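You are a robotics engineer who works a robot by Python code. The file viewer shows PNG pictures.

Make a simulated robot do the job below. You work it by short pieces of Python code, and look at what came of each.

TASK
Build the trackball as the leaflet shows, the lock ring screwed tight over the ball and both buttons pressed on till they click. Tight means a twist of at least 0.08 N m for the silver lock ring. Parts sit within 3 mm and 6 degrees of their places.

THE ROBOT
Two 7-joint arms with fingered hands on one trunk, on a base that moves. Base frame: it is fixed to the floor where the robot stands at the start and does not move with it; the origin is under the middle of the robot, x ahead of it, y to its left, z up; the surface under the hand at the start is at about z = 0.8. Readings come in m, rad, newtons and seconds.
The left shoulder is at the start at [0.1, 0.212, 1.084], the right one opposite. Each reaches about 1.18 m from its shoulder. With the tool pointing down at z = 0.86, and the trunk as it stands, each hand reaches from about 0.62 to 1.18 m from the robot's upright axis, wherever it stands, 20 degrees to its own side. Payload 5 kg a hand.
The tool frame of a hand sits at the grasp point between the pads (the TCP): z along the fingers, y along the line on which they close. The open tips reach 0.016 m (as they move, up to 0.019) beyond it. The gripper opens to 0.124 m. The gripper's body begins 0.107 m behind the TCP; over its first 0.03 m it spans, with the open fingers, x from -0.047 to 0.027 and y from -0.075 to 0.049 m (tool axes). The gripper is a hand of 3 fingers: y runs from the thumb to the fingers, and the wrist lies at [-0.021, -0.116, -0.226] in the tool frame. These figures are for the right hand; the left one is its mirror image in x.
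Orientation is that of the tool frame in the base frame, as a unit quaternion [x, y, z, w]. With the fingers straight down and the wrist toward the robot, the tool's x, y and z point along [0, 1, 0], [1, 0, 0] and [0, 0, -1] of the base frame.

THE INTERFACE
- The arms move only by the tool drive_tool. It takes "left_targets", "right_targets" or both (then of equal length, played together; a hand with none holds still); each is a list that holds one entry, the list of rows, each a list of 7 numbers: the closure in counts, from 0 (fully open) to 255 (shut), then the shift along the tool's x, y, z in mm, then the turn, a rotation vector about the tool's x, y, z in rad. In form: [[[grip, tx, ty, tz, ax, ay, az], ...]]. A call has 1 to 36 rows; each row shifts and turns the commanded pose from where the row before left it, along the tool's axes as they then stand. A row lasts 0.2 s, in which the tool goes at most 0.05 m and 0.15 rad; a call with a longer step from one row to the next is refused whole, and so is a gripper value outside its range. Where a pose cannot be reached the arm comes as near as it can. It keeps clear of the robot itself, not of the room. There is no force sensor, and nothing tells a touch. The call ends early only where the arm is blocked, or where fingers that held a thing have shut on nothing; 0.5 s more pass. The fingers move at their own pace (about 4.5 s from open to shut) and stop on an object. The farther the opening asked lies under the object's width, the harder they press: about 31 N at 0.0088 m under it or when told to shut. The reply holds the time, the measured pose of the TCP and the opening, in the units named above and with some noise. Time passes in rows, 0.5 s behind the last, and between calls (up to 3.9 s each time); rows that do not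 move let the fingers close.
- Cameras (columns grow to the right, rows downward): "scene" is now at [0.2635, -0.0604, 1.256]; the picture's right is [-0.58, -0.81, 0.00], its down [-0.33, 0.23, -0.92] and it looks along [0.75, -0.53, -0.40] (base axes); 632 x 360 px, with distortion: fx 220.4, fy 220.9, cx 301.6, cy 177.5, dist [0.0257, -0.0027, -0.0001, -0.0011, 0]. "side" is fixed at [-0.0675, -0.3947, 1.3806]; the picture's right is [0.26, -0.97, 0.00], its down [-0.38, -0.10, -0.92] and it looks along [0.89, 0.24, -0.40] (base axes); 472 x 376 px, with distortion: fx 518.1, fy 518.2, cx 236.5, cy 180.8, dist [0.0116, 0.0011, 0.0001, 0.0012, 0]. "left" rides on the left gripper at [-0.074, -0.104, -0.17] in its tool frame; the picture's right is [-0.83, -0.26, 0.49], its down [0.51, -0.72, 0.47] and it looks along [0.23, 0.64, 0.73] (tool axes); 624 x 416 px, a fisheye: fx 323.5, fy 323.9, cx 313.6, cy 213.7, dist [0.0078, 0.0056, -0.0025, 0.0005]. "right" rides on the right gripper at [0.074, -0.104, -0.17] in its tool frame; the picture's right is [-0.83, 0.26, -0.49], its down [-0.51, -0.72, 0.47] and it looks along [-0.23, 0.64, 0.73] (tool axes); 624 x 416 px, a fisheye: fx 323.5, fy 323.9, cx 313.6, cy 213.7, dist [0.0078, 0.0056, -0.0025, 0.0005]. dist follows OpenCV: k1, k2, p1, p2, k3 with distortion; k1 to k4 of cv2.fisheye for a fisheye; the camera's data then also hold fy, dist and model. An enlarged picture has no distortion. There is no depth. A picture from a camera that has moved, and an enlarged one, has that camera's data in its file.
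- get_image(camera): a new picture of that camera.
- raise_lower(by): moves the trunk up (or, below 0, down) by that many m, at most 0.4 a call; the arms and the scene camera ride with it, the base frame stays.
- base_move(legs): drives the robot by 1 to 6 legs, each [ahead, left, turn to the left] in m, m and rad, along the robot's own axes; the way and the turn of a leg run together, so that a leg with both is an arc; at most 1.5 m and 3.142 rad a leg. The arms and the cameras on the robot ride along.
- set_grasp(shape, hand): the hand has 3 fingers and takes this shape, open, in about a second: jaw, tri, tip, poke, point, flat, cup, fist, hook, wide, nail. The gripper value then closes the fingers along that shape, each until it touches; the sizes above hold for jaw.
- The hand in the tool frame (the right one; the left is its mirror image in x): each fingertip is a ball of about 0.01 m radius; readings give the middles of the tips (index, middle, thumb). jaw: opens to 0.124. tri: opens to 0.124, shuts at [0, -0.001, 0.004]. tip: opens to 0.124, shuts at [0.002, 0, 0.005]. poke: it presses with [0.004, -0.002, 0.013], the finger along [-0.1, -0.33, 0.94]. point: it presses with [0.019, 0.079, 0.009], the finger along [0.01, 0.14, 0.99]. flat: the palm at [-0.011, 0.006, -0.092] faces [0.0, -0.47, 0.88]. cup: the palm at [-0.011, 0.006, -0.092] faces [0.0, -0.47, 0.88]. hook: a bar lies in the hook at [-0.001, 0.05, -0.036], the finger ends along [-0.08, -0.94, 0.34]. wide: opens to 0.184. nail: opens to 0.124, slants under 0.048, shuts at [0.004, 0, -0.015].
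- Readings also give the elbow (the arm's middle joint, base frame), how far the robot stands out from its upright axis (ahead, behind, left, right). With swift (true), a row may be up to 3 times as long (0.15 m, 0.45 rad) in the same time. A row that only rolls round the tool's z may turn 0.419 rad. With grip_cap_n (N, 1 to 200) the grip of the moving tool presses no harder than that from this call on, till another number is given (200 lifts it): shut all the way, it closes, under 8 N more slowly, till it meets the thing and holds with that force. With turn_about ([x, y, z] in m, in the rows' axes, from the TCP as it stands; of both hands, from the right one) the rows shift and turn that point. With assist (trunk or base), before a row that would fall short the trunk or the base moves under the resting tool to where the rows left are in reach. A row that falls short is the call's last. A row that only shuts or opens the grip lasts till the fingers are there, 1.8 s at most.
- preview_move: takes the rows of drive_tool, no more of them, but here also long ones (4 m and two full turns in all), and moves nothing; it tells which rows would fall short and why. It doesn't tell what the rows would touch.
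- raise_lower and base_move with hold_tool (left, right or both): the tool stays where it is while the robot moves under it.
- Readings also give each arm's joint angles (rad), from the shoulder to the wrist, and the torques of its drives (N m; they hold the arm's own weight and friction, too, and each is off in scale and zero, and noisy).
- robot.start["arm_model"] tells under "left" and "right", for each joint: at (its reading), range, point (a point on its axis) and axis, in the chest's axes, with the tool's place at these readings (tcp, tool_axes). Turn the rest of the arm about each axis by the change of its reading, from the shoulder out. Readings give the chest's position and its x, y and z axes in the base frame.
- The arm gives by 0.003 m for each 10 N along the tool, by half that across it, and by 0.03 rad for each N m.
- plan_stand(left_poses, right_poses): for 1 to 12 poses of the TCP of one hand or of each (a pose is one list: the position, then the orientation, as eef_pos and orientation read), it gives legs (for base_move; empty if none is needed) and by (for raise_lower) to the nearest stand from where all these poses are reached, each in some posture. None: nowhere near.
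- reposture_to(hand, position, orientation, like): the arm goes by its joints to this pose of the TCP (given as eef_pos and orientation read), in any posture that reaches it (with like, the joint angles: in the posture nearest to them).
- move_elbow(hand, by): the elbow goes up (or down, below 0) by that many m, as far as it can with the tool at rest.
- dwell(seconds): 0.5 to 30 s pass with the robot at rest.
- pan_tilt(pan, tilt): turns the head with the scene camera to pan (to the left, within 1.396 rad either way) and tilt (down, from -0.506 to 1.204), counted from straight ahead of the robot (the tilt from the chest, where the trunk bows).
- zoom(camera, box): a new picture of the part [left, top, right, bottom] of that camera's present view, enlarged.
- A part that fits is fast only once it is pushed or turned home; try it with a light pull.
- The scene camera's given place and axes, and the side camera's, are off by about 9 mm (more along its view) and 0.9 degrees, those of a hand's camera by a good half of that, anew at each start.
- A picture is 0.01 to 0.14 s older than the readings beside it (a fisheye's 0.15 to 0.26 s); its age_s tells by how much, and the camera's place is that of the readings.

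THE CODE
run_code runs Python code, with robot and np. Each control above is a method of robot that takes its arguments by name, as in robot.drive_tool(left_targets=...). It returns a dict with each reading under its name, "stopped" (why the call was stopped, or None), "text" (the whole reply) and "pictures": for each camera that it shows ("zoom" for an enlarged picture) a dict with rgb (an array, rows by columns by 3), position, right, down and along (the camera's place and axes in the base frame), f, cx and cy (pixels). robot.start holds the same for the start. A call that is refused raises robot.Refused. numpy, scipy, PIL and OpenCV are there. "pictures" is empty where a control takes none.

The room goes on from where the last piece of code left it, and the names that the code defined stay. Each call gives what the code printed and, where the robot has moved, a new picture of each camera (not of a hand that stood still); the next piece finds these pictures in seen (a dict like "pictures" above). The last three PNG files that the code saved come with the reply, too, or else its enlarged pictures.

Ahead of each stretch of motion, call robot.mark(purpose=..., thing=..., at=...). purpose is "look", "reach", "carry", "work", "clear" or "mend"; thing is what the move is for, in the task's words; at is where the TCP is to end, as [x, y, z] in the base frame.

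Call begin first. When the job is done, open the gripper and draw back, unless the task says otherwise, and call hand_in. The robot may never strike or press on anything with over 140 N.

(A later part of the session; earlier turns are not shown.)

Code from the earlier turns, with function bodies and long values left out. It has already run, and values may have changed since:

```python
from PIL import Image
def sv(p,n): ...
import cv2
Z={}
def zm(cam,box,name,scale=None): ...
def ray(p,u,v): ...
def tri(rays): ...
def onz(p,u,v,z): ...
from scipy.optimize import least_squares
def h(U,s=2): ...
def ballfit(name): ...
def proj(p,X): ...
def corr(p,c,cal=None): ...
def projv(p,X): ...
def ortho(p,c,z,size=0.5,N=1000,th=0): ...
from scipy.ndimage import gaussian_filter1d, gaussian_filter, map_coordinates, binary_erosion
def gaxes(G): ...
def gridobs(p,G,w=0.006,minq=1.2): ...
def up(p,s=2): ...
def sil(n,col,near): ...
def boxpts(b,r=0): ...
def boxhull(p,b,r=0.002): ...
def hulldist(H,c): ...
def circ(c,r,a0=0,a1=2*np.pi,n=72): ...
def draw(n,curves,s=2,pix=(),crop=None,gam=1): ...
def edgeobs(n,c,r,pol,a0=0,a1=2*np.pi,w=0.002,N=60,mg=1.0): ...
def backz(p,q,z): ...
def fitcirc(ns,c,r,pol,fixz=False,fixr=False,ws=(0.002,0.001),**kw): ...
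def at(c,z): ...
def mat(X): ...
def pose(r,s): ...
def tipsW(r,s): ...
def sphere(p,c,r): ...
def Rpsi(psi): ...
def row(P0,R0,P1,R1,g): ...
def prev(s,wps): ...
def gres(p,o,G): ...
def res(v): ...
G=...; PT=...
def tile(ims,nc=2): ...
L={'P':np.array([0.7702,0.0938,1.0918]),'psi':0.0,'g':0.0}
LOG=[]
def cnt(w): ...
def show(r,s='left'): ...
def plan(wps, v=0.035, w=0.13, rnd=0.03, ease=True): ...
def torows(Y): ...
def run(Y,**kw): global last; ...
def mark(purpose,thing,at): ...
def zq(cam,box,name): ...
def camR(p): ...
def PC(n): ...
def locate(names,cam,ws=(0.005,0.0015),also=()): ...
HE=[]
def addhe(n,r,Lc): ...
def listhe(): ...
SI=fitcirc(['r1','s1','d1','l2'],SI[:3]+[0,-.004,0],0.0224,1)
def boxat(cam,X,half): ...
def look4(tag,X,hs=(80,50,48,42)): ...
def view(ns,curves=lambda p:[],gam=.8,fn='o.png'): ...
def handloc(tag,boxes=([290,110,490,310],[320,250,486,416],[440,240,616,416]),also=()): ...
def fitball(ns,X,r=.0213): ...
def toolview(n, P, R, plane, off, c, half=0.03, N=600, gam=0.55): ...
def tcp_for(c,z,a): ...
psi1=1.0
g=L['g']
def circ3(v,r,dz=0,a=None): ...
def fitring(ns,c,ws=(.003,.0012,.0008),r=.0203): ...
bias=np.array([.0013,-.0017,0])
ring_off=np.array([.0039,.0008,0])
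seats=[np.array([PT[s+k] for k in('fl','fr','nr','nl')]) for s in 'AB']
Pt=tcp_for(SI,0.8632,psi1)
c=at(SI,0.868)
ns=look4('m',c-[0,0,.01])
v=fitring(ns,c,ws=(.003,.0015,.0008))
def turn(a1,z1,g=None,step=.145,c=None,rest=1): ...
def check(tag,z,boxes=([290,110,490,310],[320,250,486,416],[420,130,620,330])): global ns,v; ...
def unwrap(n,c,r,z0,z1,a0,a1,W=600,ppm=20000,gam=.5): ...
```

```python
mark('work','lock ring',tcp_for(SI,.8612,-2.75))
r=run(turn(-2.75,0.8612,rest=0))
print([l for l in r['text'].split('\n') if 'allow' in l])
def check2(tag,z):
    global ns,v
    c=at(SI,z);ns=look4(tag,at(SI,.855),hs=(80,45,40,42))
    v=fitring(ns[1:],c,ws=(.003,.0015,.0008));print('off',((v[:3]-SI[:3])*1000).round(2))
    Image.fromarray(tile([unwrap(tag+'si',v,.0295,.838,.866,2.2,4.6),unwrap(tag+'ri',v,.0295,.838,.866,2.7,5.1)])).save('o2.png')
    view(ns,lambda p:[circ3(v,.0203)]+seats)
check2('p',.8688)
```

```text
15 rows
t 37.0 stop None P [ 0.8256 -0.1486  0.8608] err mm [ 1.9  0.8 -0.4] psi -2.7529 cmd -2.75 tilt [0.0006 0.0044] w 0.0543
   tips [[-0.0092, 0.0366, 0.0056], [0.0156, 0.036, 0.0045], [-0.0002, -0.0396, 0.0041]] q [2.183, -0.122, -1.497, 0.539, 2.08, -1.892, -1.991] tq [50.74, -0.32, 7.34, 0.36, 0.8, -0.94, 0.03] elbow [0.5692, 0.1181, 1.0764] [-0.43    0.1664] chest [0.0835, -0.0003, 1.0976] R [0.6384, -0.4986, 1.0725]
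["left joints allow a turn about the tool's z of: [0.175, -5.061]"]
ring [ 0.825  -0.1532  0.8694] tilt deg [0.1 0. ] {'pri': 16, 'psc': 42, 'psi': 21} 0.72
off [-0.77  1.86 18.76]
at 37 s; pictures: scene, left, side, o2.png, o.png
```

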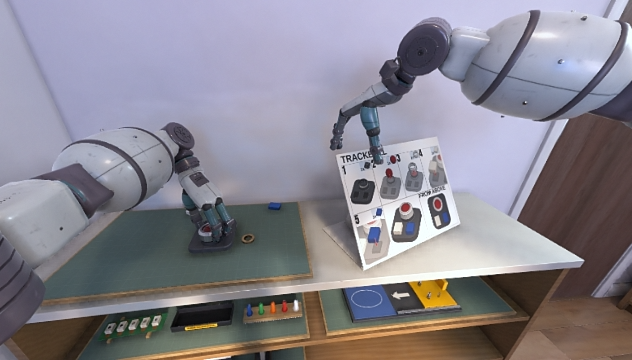

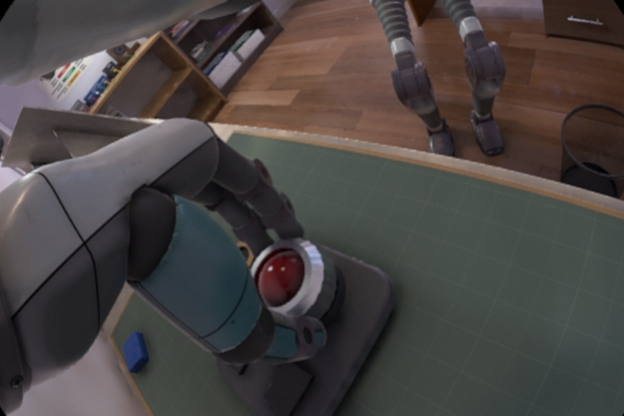

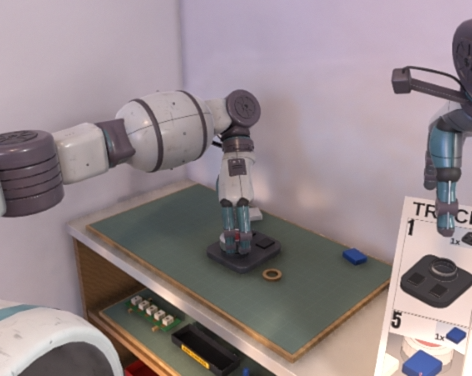

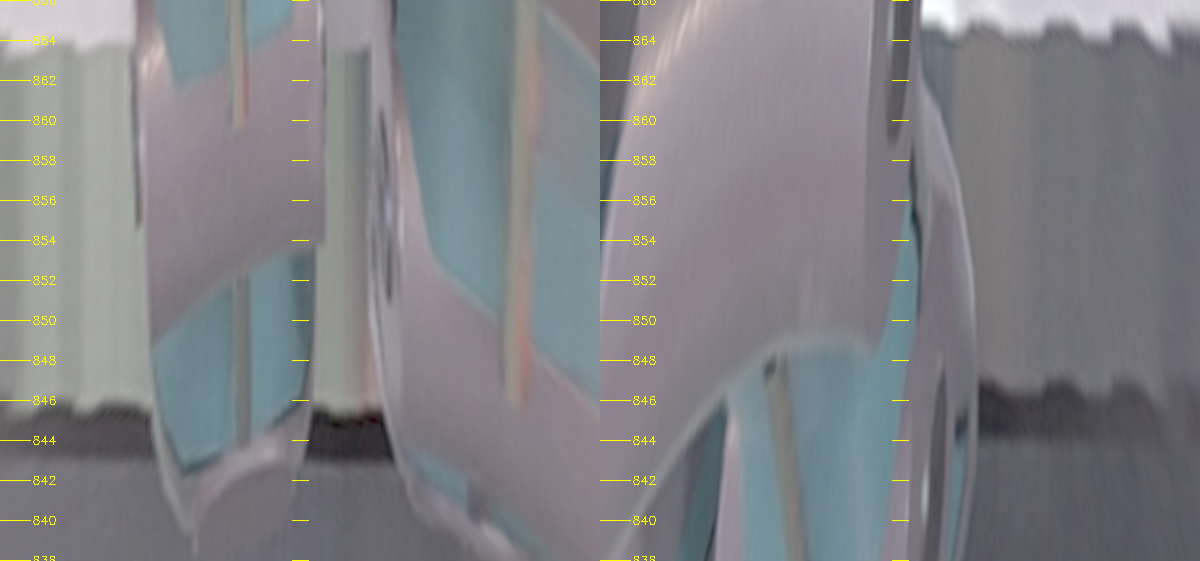

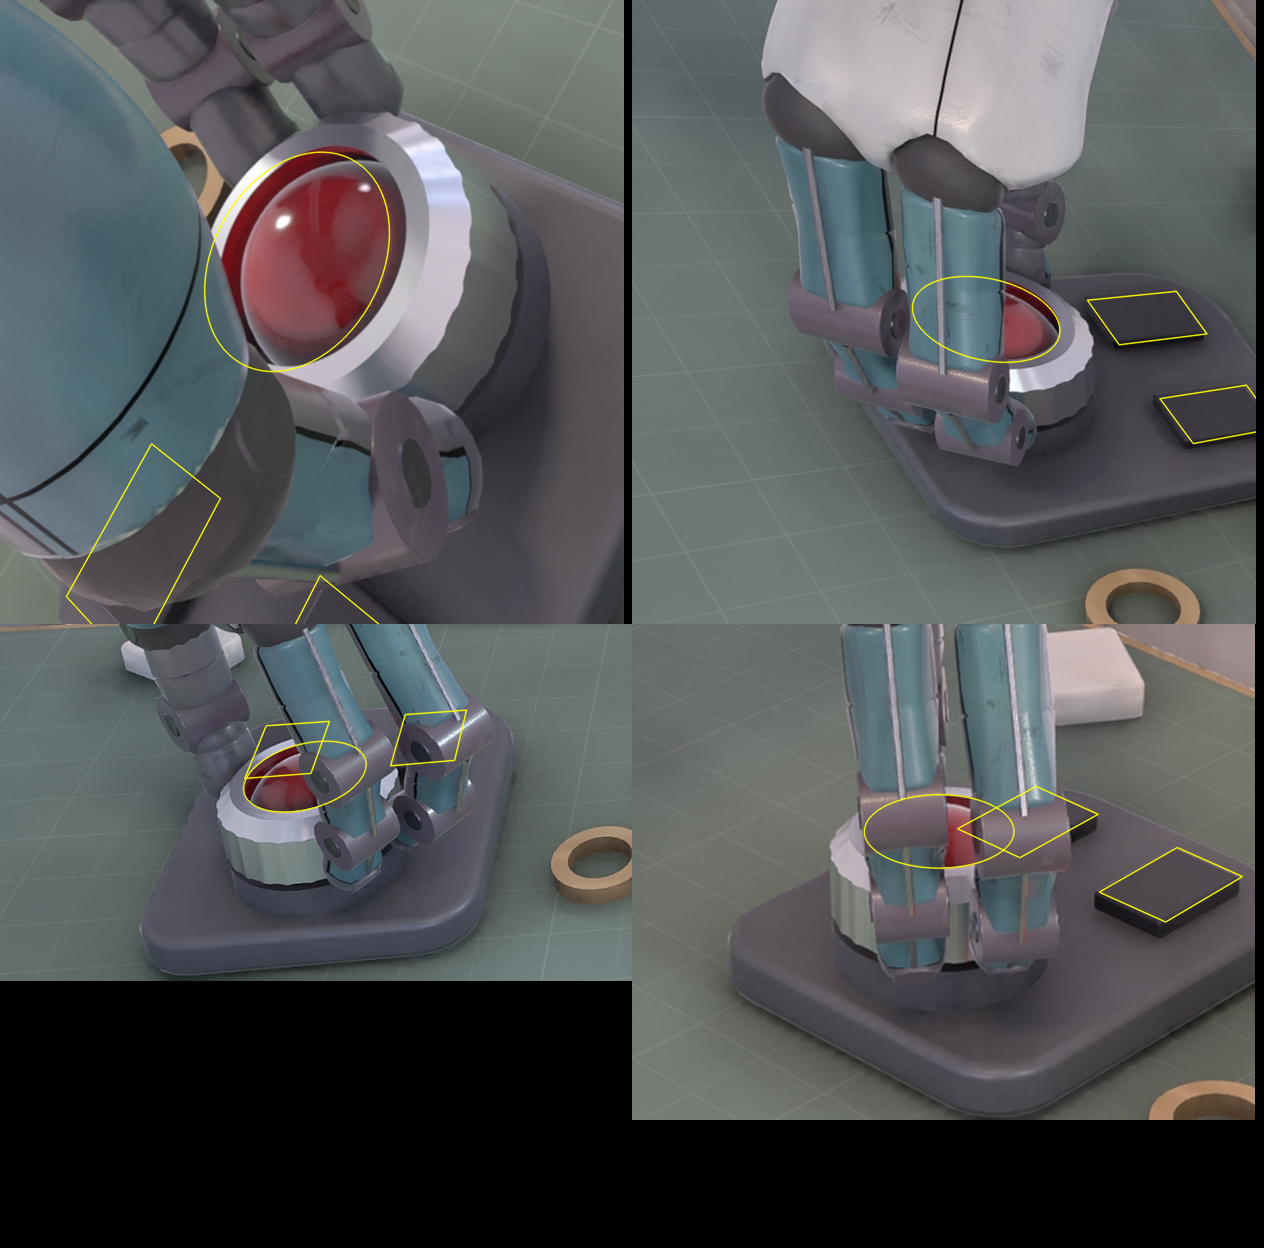

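```python
SI0=SI.copy();PT0={k:x.copy() for k,x in PT.items()}
cA=np.mean([PT0['A'+k] for k in('fl','fr','nr','nl')],0);cB=np.mean([PT0['B'+k] for k in('fl','fr','nr','nl')],0)
th0=np.arctan2(*(cA-cB)[1::-1])-np.pi/2
def R2(a): return np.array([[np.cos(a),-np.sin(a)],[np.sin(a),np.cos(a)]])
print(th0,R2(-th0)@(cA-SI0[:3])[:2],R2(-th0)@(cB-SI0[:3])[:2])
SEAT=np.array([.0637,.0272,.0347,.0247])
def seatboxes(H,S=None):
    S=SEAT if S is None else S
    return [np.r_[H[:2]+R2(H[2])@[S[0],sg*S[1]],.8305,H[2],S[2],S[3],.0054] for sg in(1,-1)]
def hullobs(p,Hh,w,g,mg=1.0,stepm=.002,X=None):
    ppm=p['f']/((X-p['position'])@p['along']);out=[];c=Hh.mean(0)
    for a,b in zip(Hh,np.roll(Hh,-1,0)):
        l=np.linalg.norm(b-a)
        if l<.003*ppm: continue
        nn=np.array([b[1]-a[1],a[0]-b[0]])/l
        if nn@(a-c)<0: nn=-nn
        t=np.arange(-w*ppm-1,w*ppm+1,.2)
        for u in np.linspace(.12,.88,max(1,int(l/ppm/stepm))):
            q=a+u*(b-a)+t[:,None]*nn
            if q.min()<1 or q[:,0].max()>g.shape[1]-2 or q[:,1].max()>g.shape[0]-2: continue
            d=gaussian_filter1d(map_coordinates(g,[q[:,1],q[:,0]],order=1),3,order=1)*5;k=d.argmax()
            if 2<k<len(t)-3 and d[k]>mg: out.append(q[k])
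    return np.array(out).reshape(-1,2)
def fithouse(ns,H,ring=None,ws=(.003,.0012,.0006),free=False,which=(0,1)):
    H=np.array(H,float);S=SEAT.copy()
    for w in ws:
        O=[]
        for n in ns:
            p=PC(n);g=gaussian_filter(p['rgb'].astype(float).mean(2),.5);g=np.minimum(g,90)
            for i in which:
                b=seatboxes(H,S)[i];o=hullobs(p,boxhull(p,b,.0008),w,g,X=b[:3])
                if len(o):O.append((p,i,o))
        def f(u):
            B=seatboxes(u[:3],u[3:] if free else S)
            e=[hulldist(boxhull(p,B[i],.0008),o)/.4 for p,i,o in O]
            if ring is not None:e+=[(u[:2]-ring[:2])/.0003]*30
            return np.concatenate(e)
        s=least_squares(f,np.r_[H,S] if free else H,x_scale=[.001,.001,.01]+[.001]*4*free,loss='cauchy');H=s.x[:3]
        if free:S=s.x[3:]
    print('housing',H.round(4),'moved mm',((H[:2]-SI0[:2])*1000).round(1),'deg',np.degrees(H[2]-th0).round(1),len(s.fun),np.median(abs(s.fun)).round(2),S.round(4));return (H,S) if free else H
H0,SEAT=fithouse(['l2','r1','s1','d1'],np.r_[SI0[:2],th0],ring=SI0,free=True);th0=H0[2]
H=fithouse(['pri','psi'],np.r_[v[:2],th0-.03],ring=v)
SI=np.r_[H[:2],SI0[2:]]
def roll(a1,step=.26,pre=(),post=()):
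    # pure rolls about the ring's axis; pre/post: grip values of still rows
    global last
    a0=L['psi'];N=int(np.ceil(abs(a1-a0)/step+2));k=np.arange(N)+.5;sp=np.minimum(1,np.minimum(k,N-k)/2);d=sp/sp.sum()*(a1-a0)
    g=pre[-1] if pre else L['g']
    rows=[[x,0,0,0,0,0,0] for x in pre]+[[g,0,0,0,0,0,-float(x)] for x in d]+[[x,0,0,0,0,0,0] for x in post]
    r=robot.drive_tool(left_targets=[rows],turn_about=[float(x) for x in ring_off]);last=r
    L.update(P=L['P']+(Rpsi(a0)-Rpsi(a1))@ring_off,psi=a1,g=rows[-1][0]);LOG.append((dict(L),r));show(r)
    if r['stopped']: print(r['text']); raise RuntimeError('stopped')
    return r
mark('reach','lock ring',tcp_for(SI,.8612,1.0))
r=roll(1.0,pre=[cnt(.074)])
check2('q',.8688);H=fithouse(['qri','qsi','qsc'],H,ring=v)
```

```text
-0.47780118407767835 [0.06398978 0.0266769 ] [ 0.06398978 -0.02715145]
housing [ 0.8258 -0.1549 -0.4779] moved mm [0.  0.1] deg -0.0 453 0.54 [0.0641 0.0269 0.0349 0.0251]
housing [ 0.825  -0.1531 -0.4734] moved mm [-0.8  1.9] deg 0.3 222 1.01 [0.0641 0.0269 0.0349 0.0251]
t 42.1 stop None P [ 0.8287 -0.1565  0.8623] err mm [ 1.4 -0.4  1.1] psi 0.9969 cmd 1.0 tilt [-0.0003 -0.0082] w 0.0725
   tips [[-0.0088, 0.0465, 0.0051], [0.0165, 0.0462, 0.0043], [0.0001, -0.048, 0.0043]] q [2.384, -0.04, -1.834, 1.243, 1.325, -1.778, 2.229] tq [45.82, 2.47, 12.72, -4.45, -1.11, -0.85, -0.02] elbow [0.5705, 0.1578, 1.1637] [-0.4486  0.2015] chest [0.0822, -0.0006, 1.0969] R [0.6385, -0.4989, 1.0723]
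ring [ 0.8255 -0.1533  0.8692] tilt deg [-0.1  0. ] {'qri': 46, 'qsc': 72, 'qsi': 71} 0.67
off [ 0.45 -0.18 18.48]
housing [ 0.8256 -0.1533 -0.493 ] moved mm [-0.2  1.7] deg -0.9 256 0.88 [0.0641 0.0269 0.0349 0.0251]
at 42 s; pictures: scene, left, side, o2.png, o.png
```

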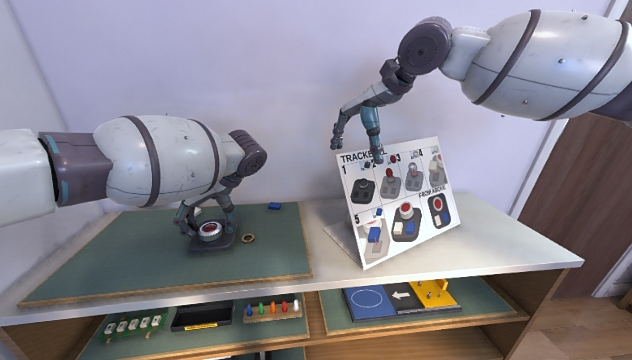

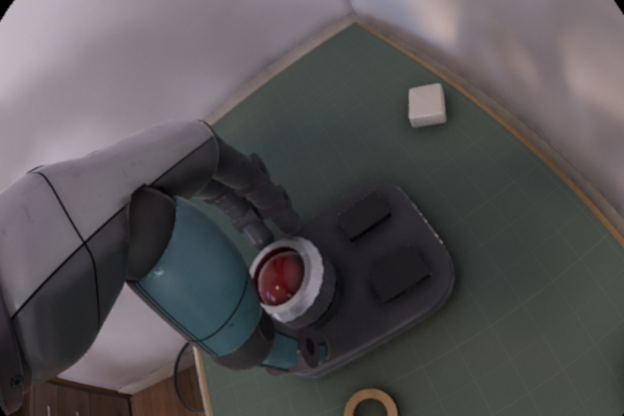

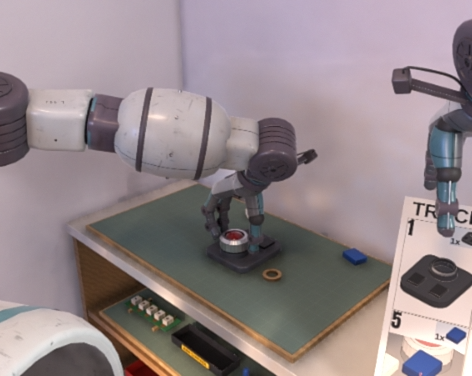

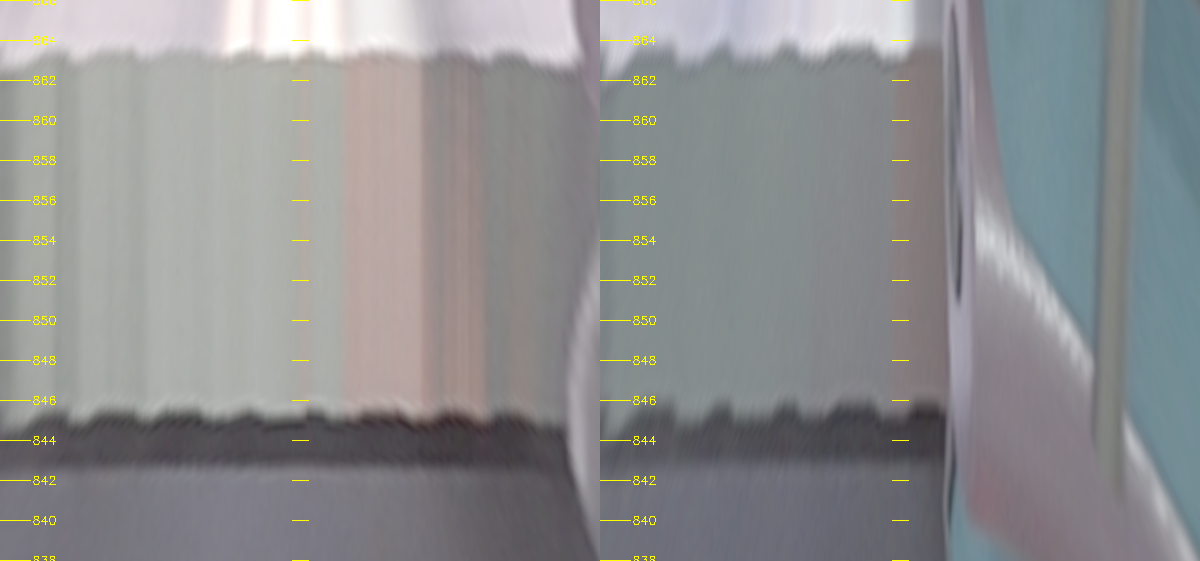

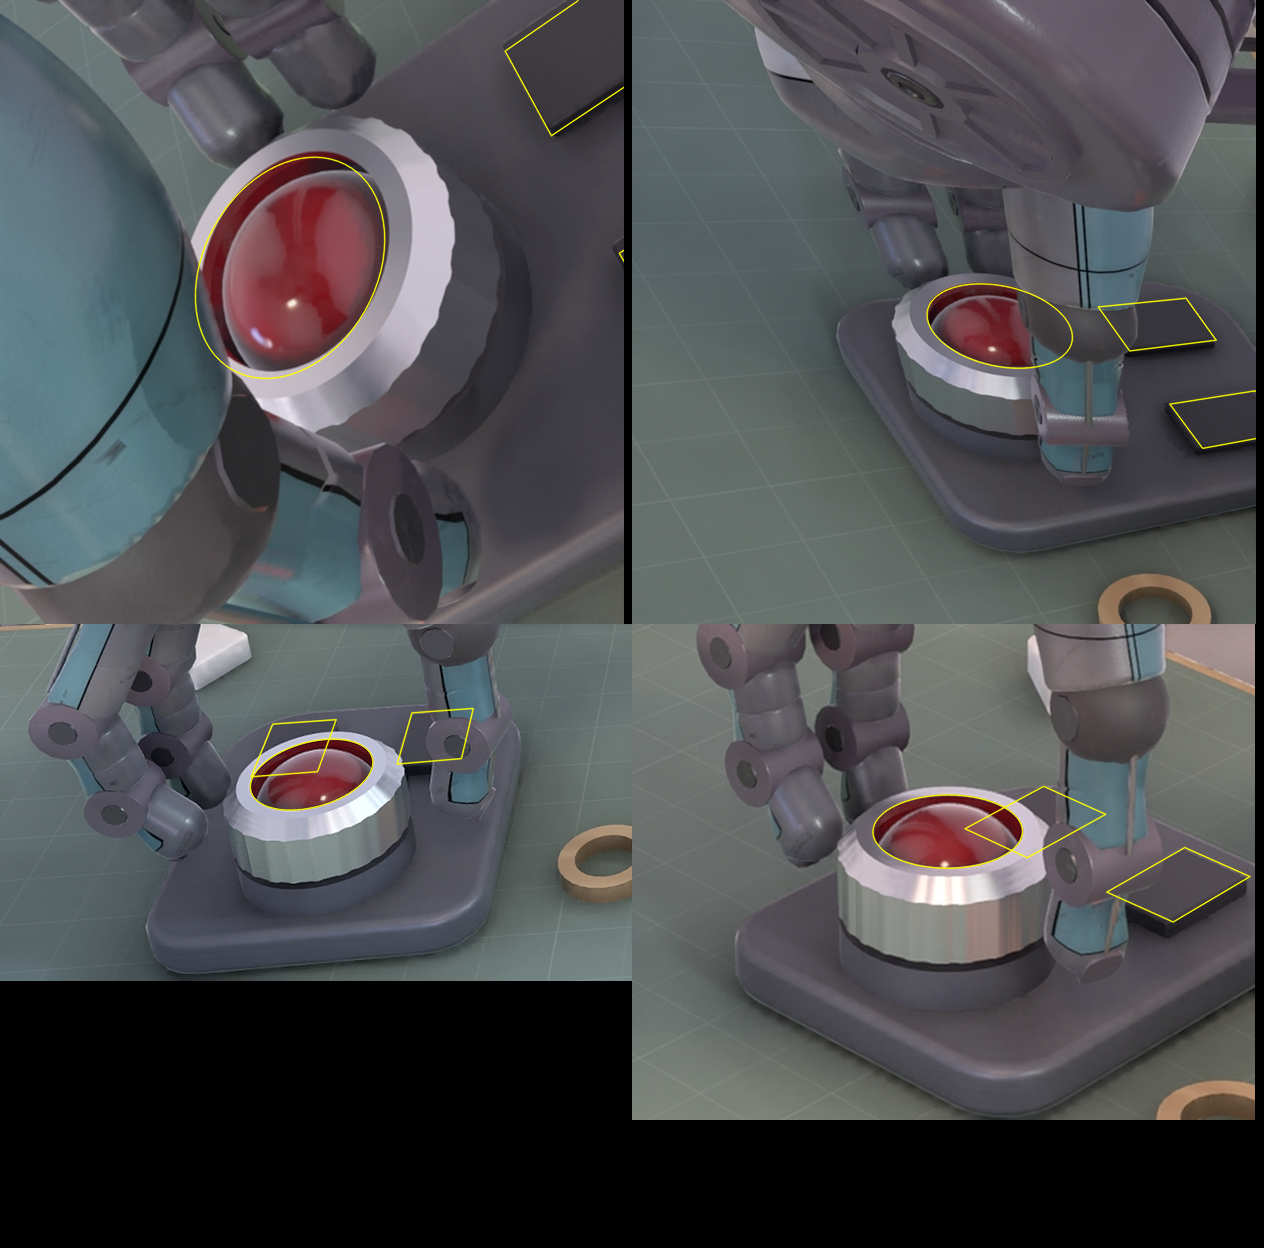

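```python
SI=np.r_[H[:2],SI0[2:]]
def seattops(H): return [boxpts(b)[4:] for b in seatboxes(H)]
seats=seattops(H)
gR=cnt(.0545)
Pt=tcp_for(SI,.862,1.0)
mark('work','lock ring',tcp_for(SI,.8595,-1.5))
Lk=dict(L);L.update(P=Pt,g=gR);Y=turn(-1.5,.8598,rest=0);L.update(Lk)
Y=np.vstack([np.r_[Pt,1.0,cnt(.068)],np.r_[Pt,1.0,gR],Y])
r=run(Y)
check2('r',.8682);H=fithouse(['rri','rsi','rsc'],H,ring=v)
```

```text
21 rows
t 47.1 stop None P [ 0.8237 -0.1514  0.8598] err mm [ 3.3 -0.3  0. ] psi -1.5048 cmd -1.5 tilt [0.0019 0.0021] w 0.0544
   tips [[-0.0086, 0.0361, 0.0051], [0.0151, 0.0367, 0.0053], [-0.0001, -0.0393, 0.004]] q [2.18, 0.298, -1.527, 1.3, 1.881, -1.042, -0.595] tq [46.77, 1.11, 14.2, 0.08, 0.42, 0.23, 0.13] elbow [0.5656, 0.3181, 1.0758] [-0.5323  0.3383] chest [0.0841, -0.0005, 1.0948] R [0.6385, -0.4992, 1.0723]
ring [ 0.8247 -0.1524  0.8682] tilt deg [ 0. -0.] {'rri': 67, 'rsc': 72, 'rsi': 72} 0.48
off [-0.86  0.96 17.52]
housing [ 0.8248 -0.1523 -0.5078] moved mm [-1.   2.7] deg -1.7 211 0.51 [0.0641 0.0269 0.0349 0.0251]
at 47 s; pictures: scene, left, side, o2.png, o.png
```

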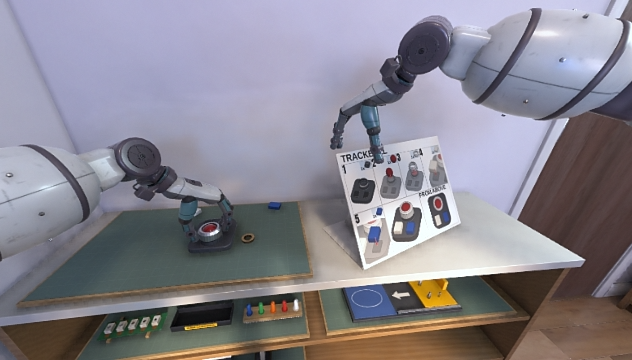

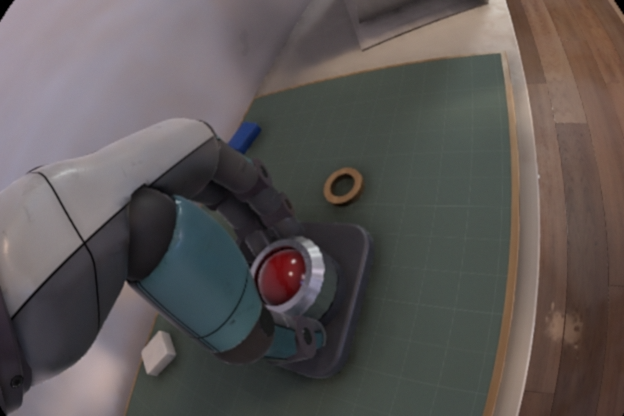

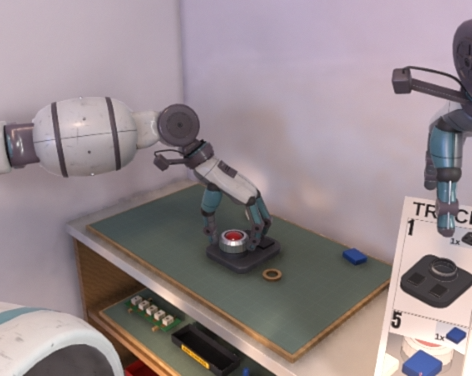

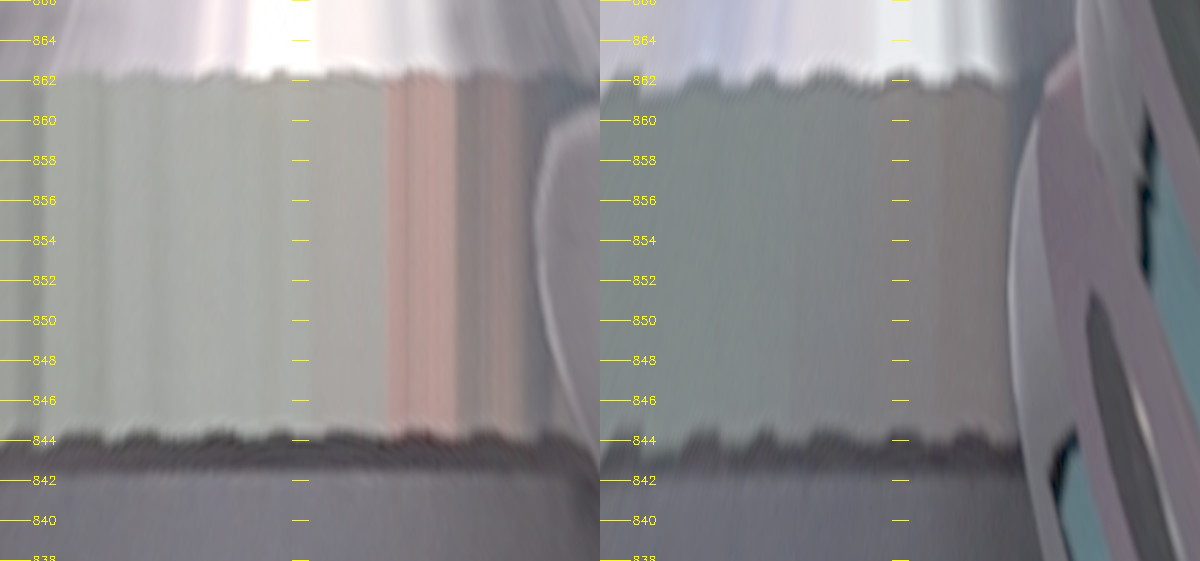

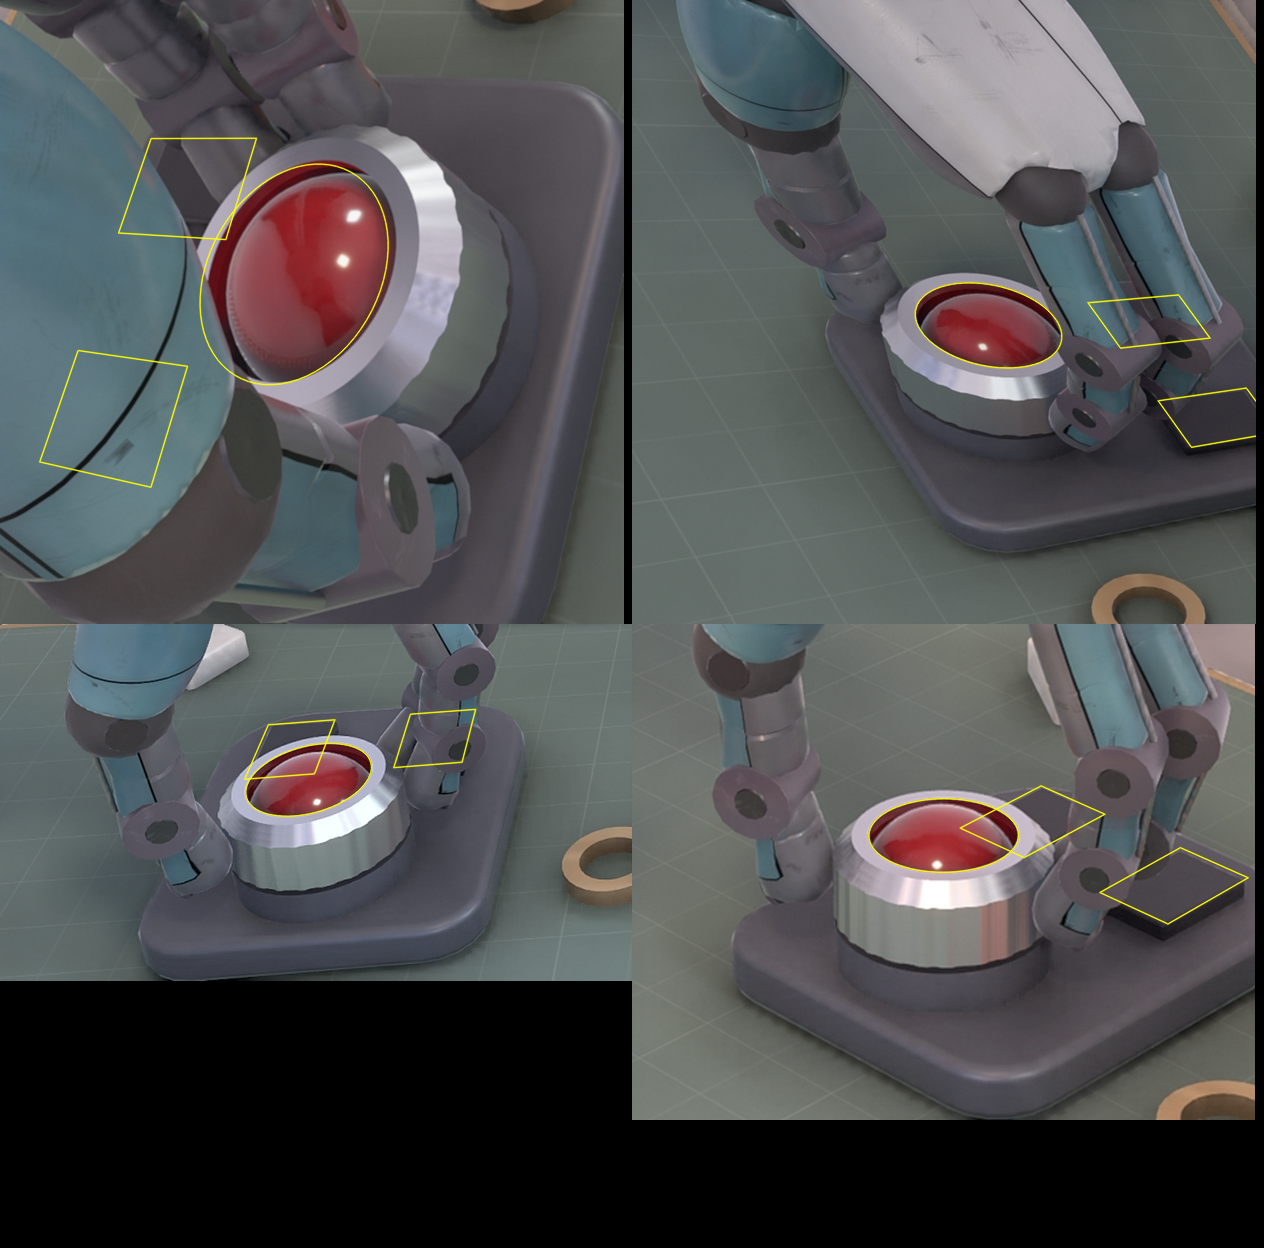

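```python
def housenow(tag,z):
    global H,v,ns,seats
    ns=look4(tag,np.r_[H[:2]+R2(H[2])@[.03,0],.845],hs=(100,55,42,48))
    v=fitring(ns[1:],np.r_[H[:2],z],ws=(.003,.0015,.0008))
    # coarse angle from the housing's near outline, then fine
    best=None
    imgs={n:gaussian_filter(Z[n]['rgb'].astype(float),(1,1,0)) for n in ns[1:]}
    sc={n:np.tanh((imgs[n][...,2]+imgs[n][...,0]-2*imgs[n][...,1]+2)/6) for n in imgs}
    Ps={n:PC(n) for n in imgs}
    def score(a):
        t=0
        for n in imgs:
            for d,sg in((-.002,1),(.002,-1)):
                u=np.linspace(-.035,.035,25);w=np.linspace(-.025,.07,30)
                Q=np.vstack([np.c_[np.full(25,HN-d),u],np.c_[w,np.full(30,-HW-d)]])
                q=projv(Ps[n],np.c_[v[:2]+Q@R2(a).T,np.full(len(Q),G[2]+.001)]);t+=sg*map_coordinates(sc[n],[q[:,1],q[:,0]],order=1).sum()
        return t
    A=H[2]+np.arange(-1.3,.3,.01);s=[score(a) for a in A];a=A[np.argmax(s)];print('coarse deg',np.degrees(a-th0).round(1),round(max(s)))
    H=fithouse(ns[1:],np.r_[v[:2],a],ring=v,ws=(.0015,.0008));seats=seattops(H);return H
HN=-.046;HW=.058
housenow('s',.8682);a_prev=H[2]
mark('work','lock ring',tcp_for(SI,.8585,-2.75))
r=run(turn(-1.95,.8592,rest=0));housenow('s',.868)
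if abs(H[2]-a_prev)<.06:
    r=run(turn(-2.75,.8585,rest=0));housenow('s',.868)
check2('t',.868)
```

```text
ring [ 0.8247 -0.1524  0.8682] tilt deg [ 0. -0.] {'sri': 65, 'ssc': 72, 'ssi': 72} 0.54
coarse deg 1.2 79
housing [ 0.8248 -0.1523 -0.5081] moved mm [-1.   2.7] deg -1.7 220 0.46 [0.0641 0.0269 0.0349 0.0251]
5 rows
t 48.5 stop None P [ 0.8238 -0.1488  0.8591] err mm [ 2.8  0.7 -0.1] psi -1.9491 cmd -1.95 tilt [0.0004 0.002 ] w 0.0544
   tips [[-0.0086, 0.0361, 0.0051], [0.0145, 0.0366, 0.0047], [-0.0001, -0.0393, 0.004]] q [2.147, 0.188, -1.456, 1.07, 2.047, -1.333, -1.127] tq [49.01, 0.62, 14.07, -0.27, 0.89, 0.24, -0.04] elbow [0.5738, 0.2658, 1.0583] [-0.4992  0.297 ] chest [0.0839, -0.0007, 1.0948] R [0.6383, -0.4994, 1.0721]
ring [ 0.8247 -0.1511  0.868 ] tilt deg [-0.2 -0.1] {'sri': 40, 'ssc': 72, 'ssi': 72} 0.69
coarse deg -0.0 79
housing [ 0.8247 -0.1511 -0.4982] moved mm [-1.   3.9] deg -1.2 183 1.35 [0.0641 0.0269 0.0349 0.0251]
8 rows
t 50.5 stop None P [ 0.8246 -0.1474  0.8593] err mm [1.1 0.3 0.8] psi -2.7501 cmd -2.75 tilt [-0.0028  0.0067] w 0.0544
   tips [[-0.0086, 0.0361, 0.0051], [0.0145, 0.0366, 0.0047], [-0.0002, -0.0394, 0.0043]] q [2.169, -0.113, -1.445, 0.553, 2.033, -1.902, -1.977] tq [52.2, 1.2, 7.25, 0.52, 0.44, -0.37, 0.15] elbow [0.5707, 0.1197, 1.0728] [-0.4295  0.1685] chest [0.0837, -0.0001, 1.0951] R [0.6383, -0.4988, 1.0726]
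ring [ 0.8246 -0.1496  0.8682] tilt deg [-0.9 -0. ] {'sri': 32, 'ssc': 41, 'ssi': 22} 0.85
coarse deg -0.0 72
housing [ 0.8246 -0.1496 -0.5277] moved mm [-1.1  5.4] deg -2.8 273 0.84 [0.0641 0.0269 0.0349 0.0251]
ring [ 0.8286 -0.1516  0.866 ] tilt deg [2.9 1.9] {'tri': 18, 'tsc': 23, 'tsi': 9} 1.14
off [ 2.98  1.77 15.35]
at 51 s; pictures: scene, left, side, o2.png, o.png
```

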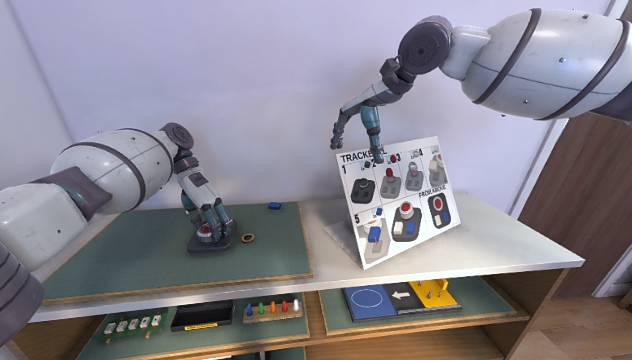

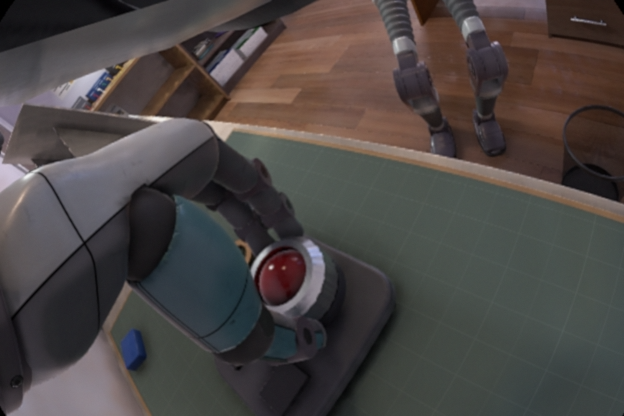

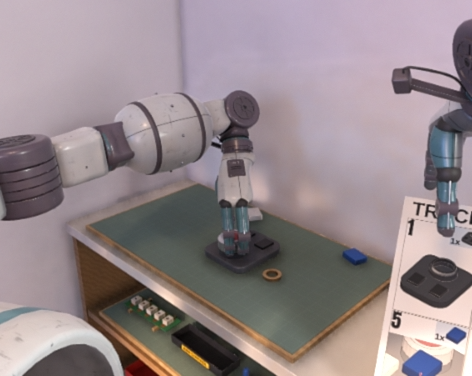

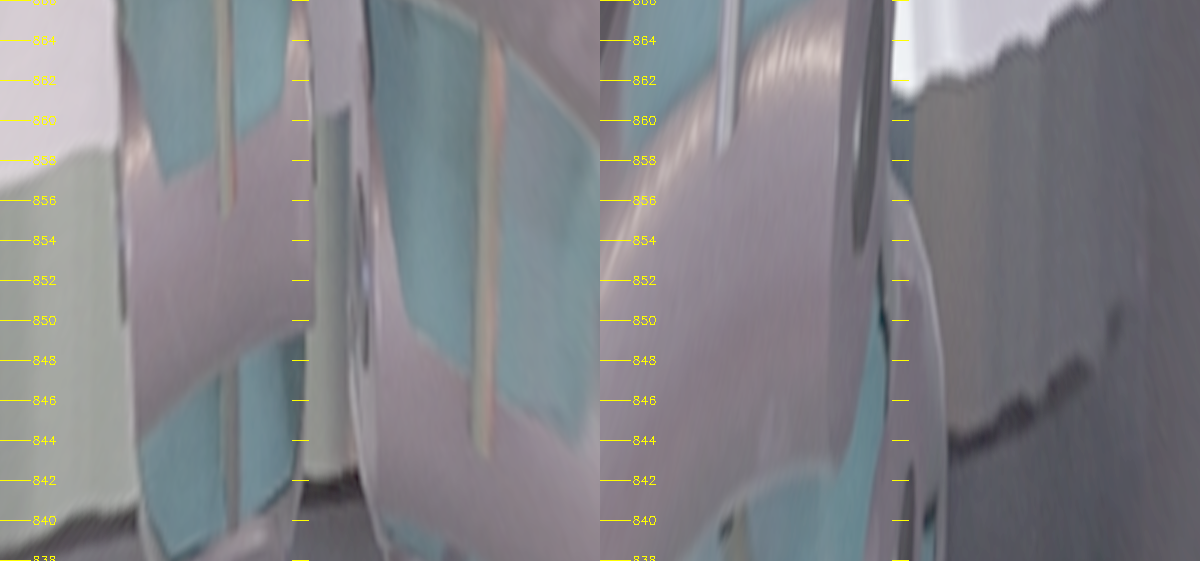

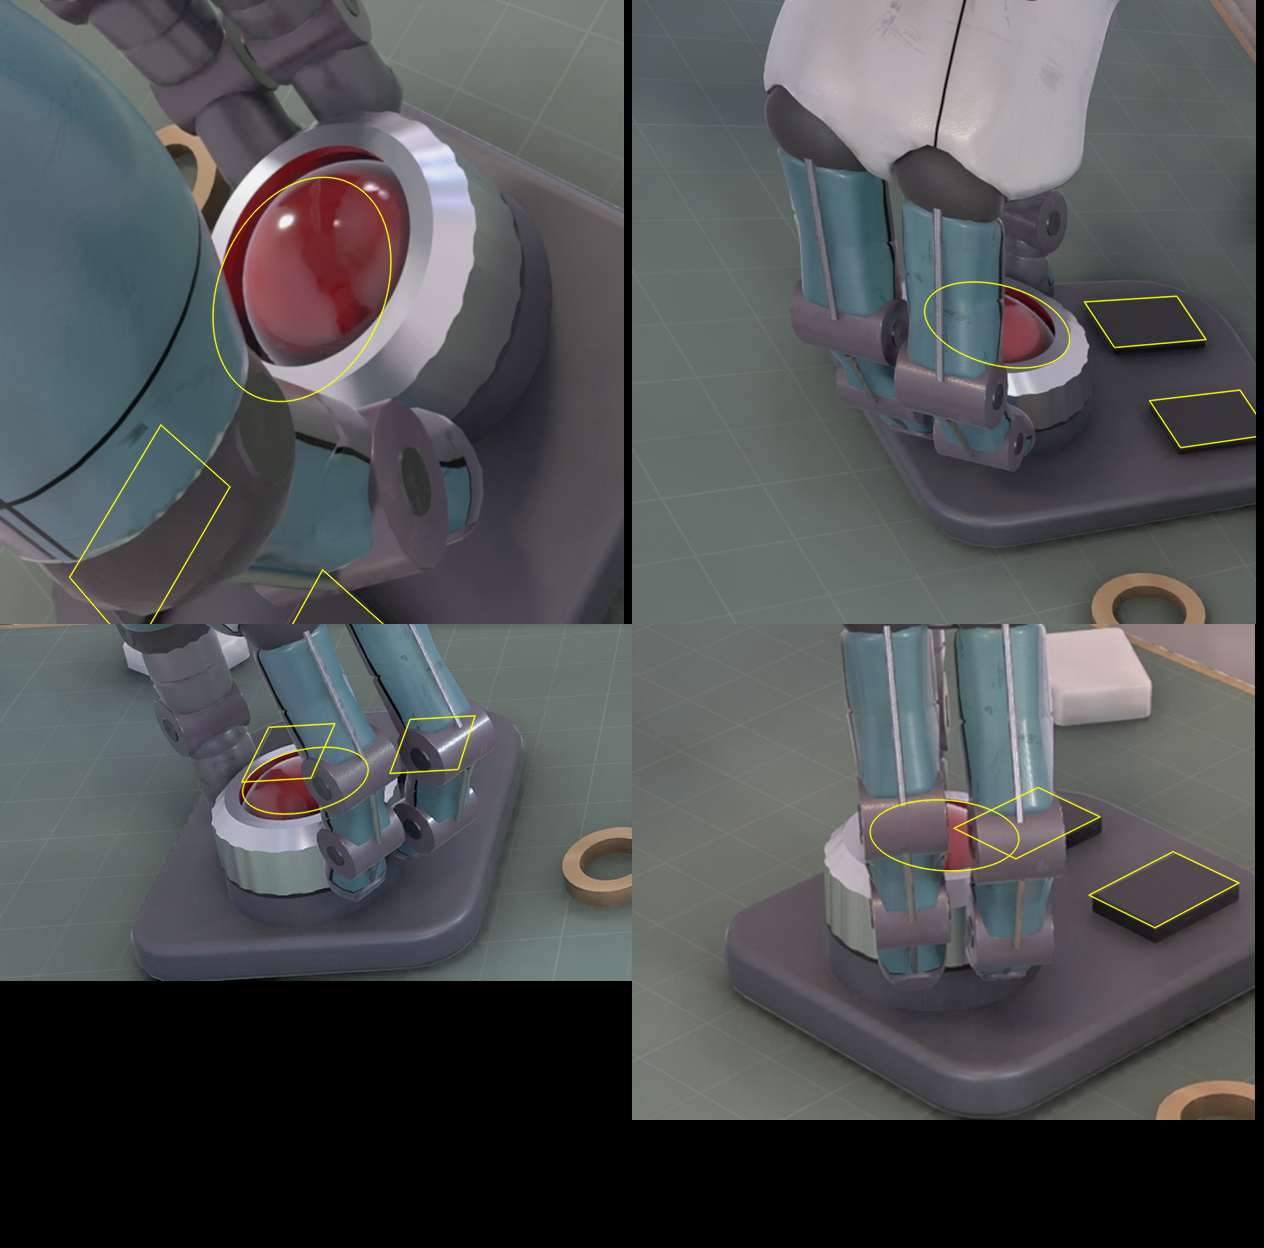

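```python
bias=np.array([.0011,-.0003,0]); ring_off=np.array([.0026,.0008,0])
SI=np.r_[H[:2],SI0[2:]]
mark('reach','lock ring',tcp_for(SI,.8585,1.0))
r=roll(1.0,pre=[cnt(.074)])
housenow('s',.868);SI=np.r_[H[:2],SI0[2:]];check2('u',.868);print(L,tcp_for(SI,.86,1.0))
```

```text
t 55.6 stop None P [ 0.8273 -0.1506  0.8576] err mm [ 1.7  1.9 -0.9] psi 0.9969 cmd 1.0 tilt [0.0006 0.0019] w 0.0751
   tips [[-0.009, 0.0457, 0.0052], [0.0151, 0.0468, 0.0051], [-0.0008, -0.0478, 0.0044]] q [2.402, -0.037, -1.866, 1.253, 1.353, -1.758, 2.232] tq [46.48, 2.24, 13.24, -4.24, -1.04, -0.78, 0.05] elbow [0.5661, 0.1608, 1.1715] [-0.4539  0.202 ] chest [0.0831, 0.0012, 1.0967] R [0.6385, -0.4988, 1.0723]
ring [ 0.8251 -0.1497  0.8676] tilt deg [-0.2 -0.1] {'sri': 26, 'ssc': 71, 'ssi': 71} 0.6
coarse deg -0.6 73
housing [ 0.8251 -0.1497 -0.5185] moved mm [-0.7  5.4] deg -2.3 225 1.51 [0.0641 0.0269 0.0349 0.0251]
ring [ 0.825  -0.1497  0.8677] tilt deg [-0.  0.] {'uri': 37, 'usc': 71, 'usi': 72} 0.66
off [-1.0e-02 -5.0e-02  1.7e+01]
{'P': array([ 0.82555688, -0.1525137 ,  0.8585    ]), 'psi': 1.0, 'g': 102.82258064516128} [ 0.8257143  -0.15143012  0.86      ]
at 56 s; pictures: scene, left, side, o2.png, o.png
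```

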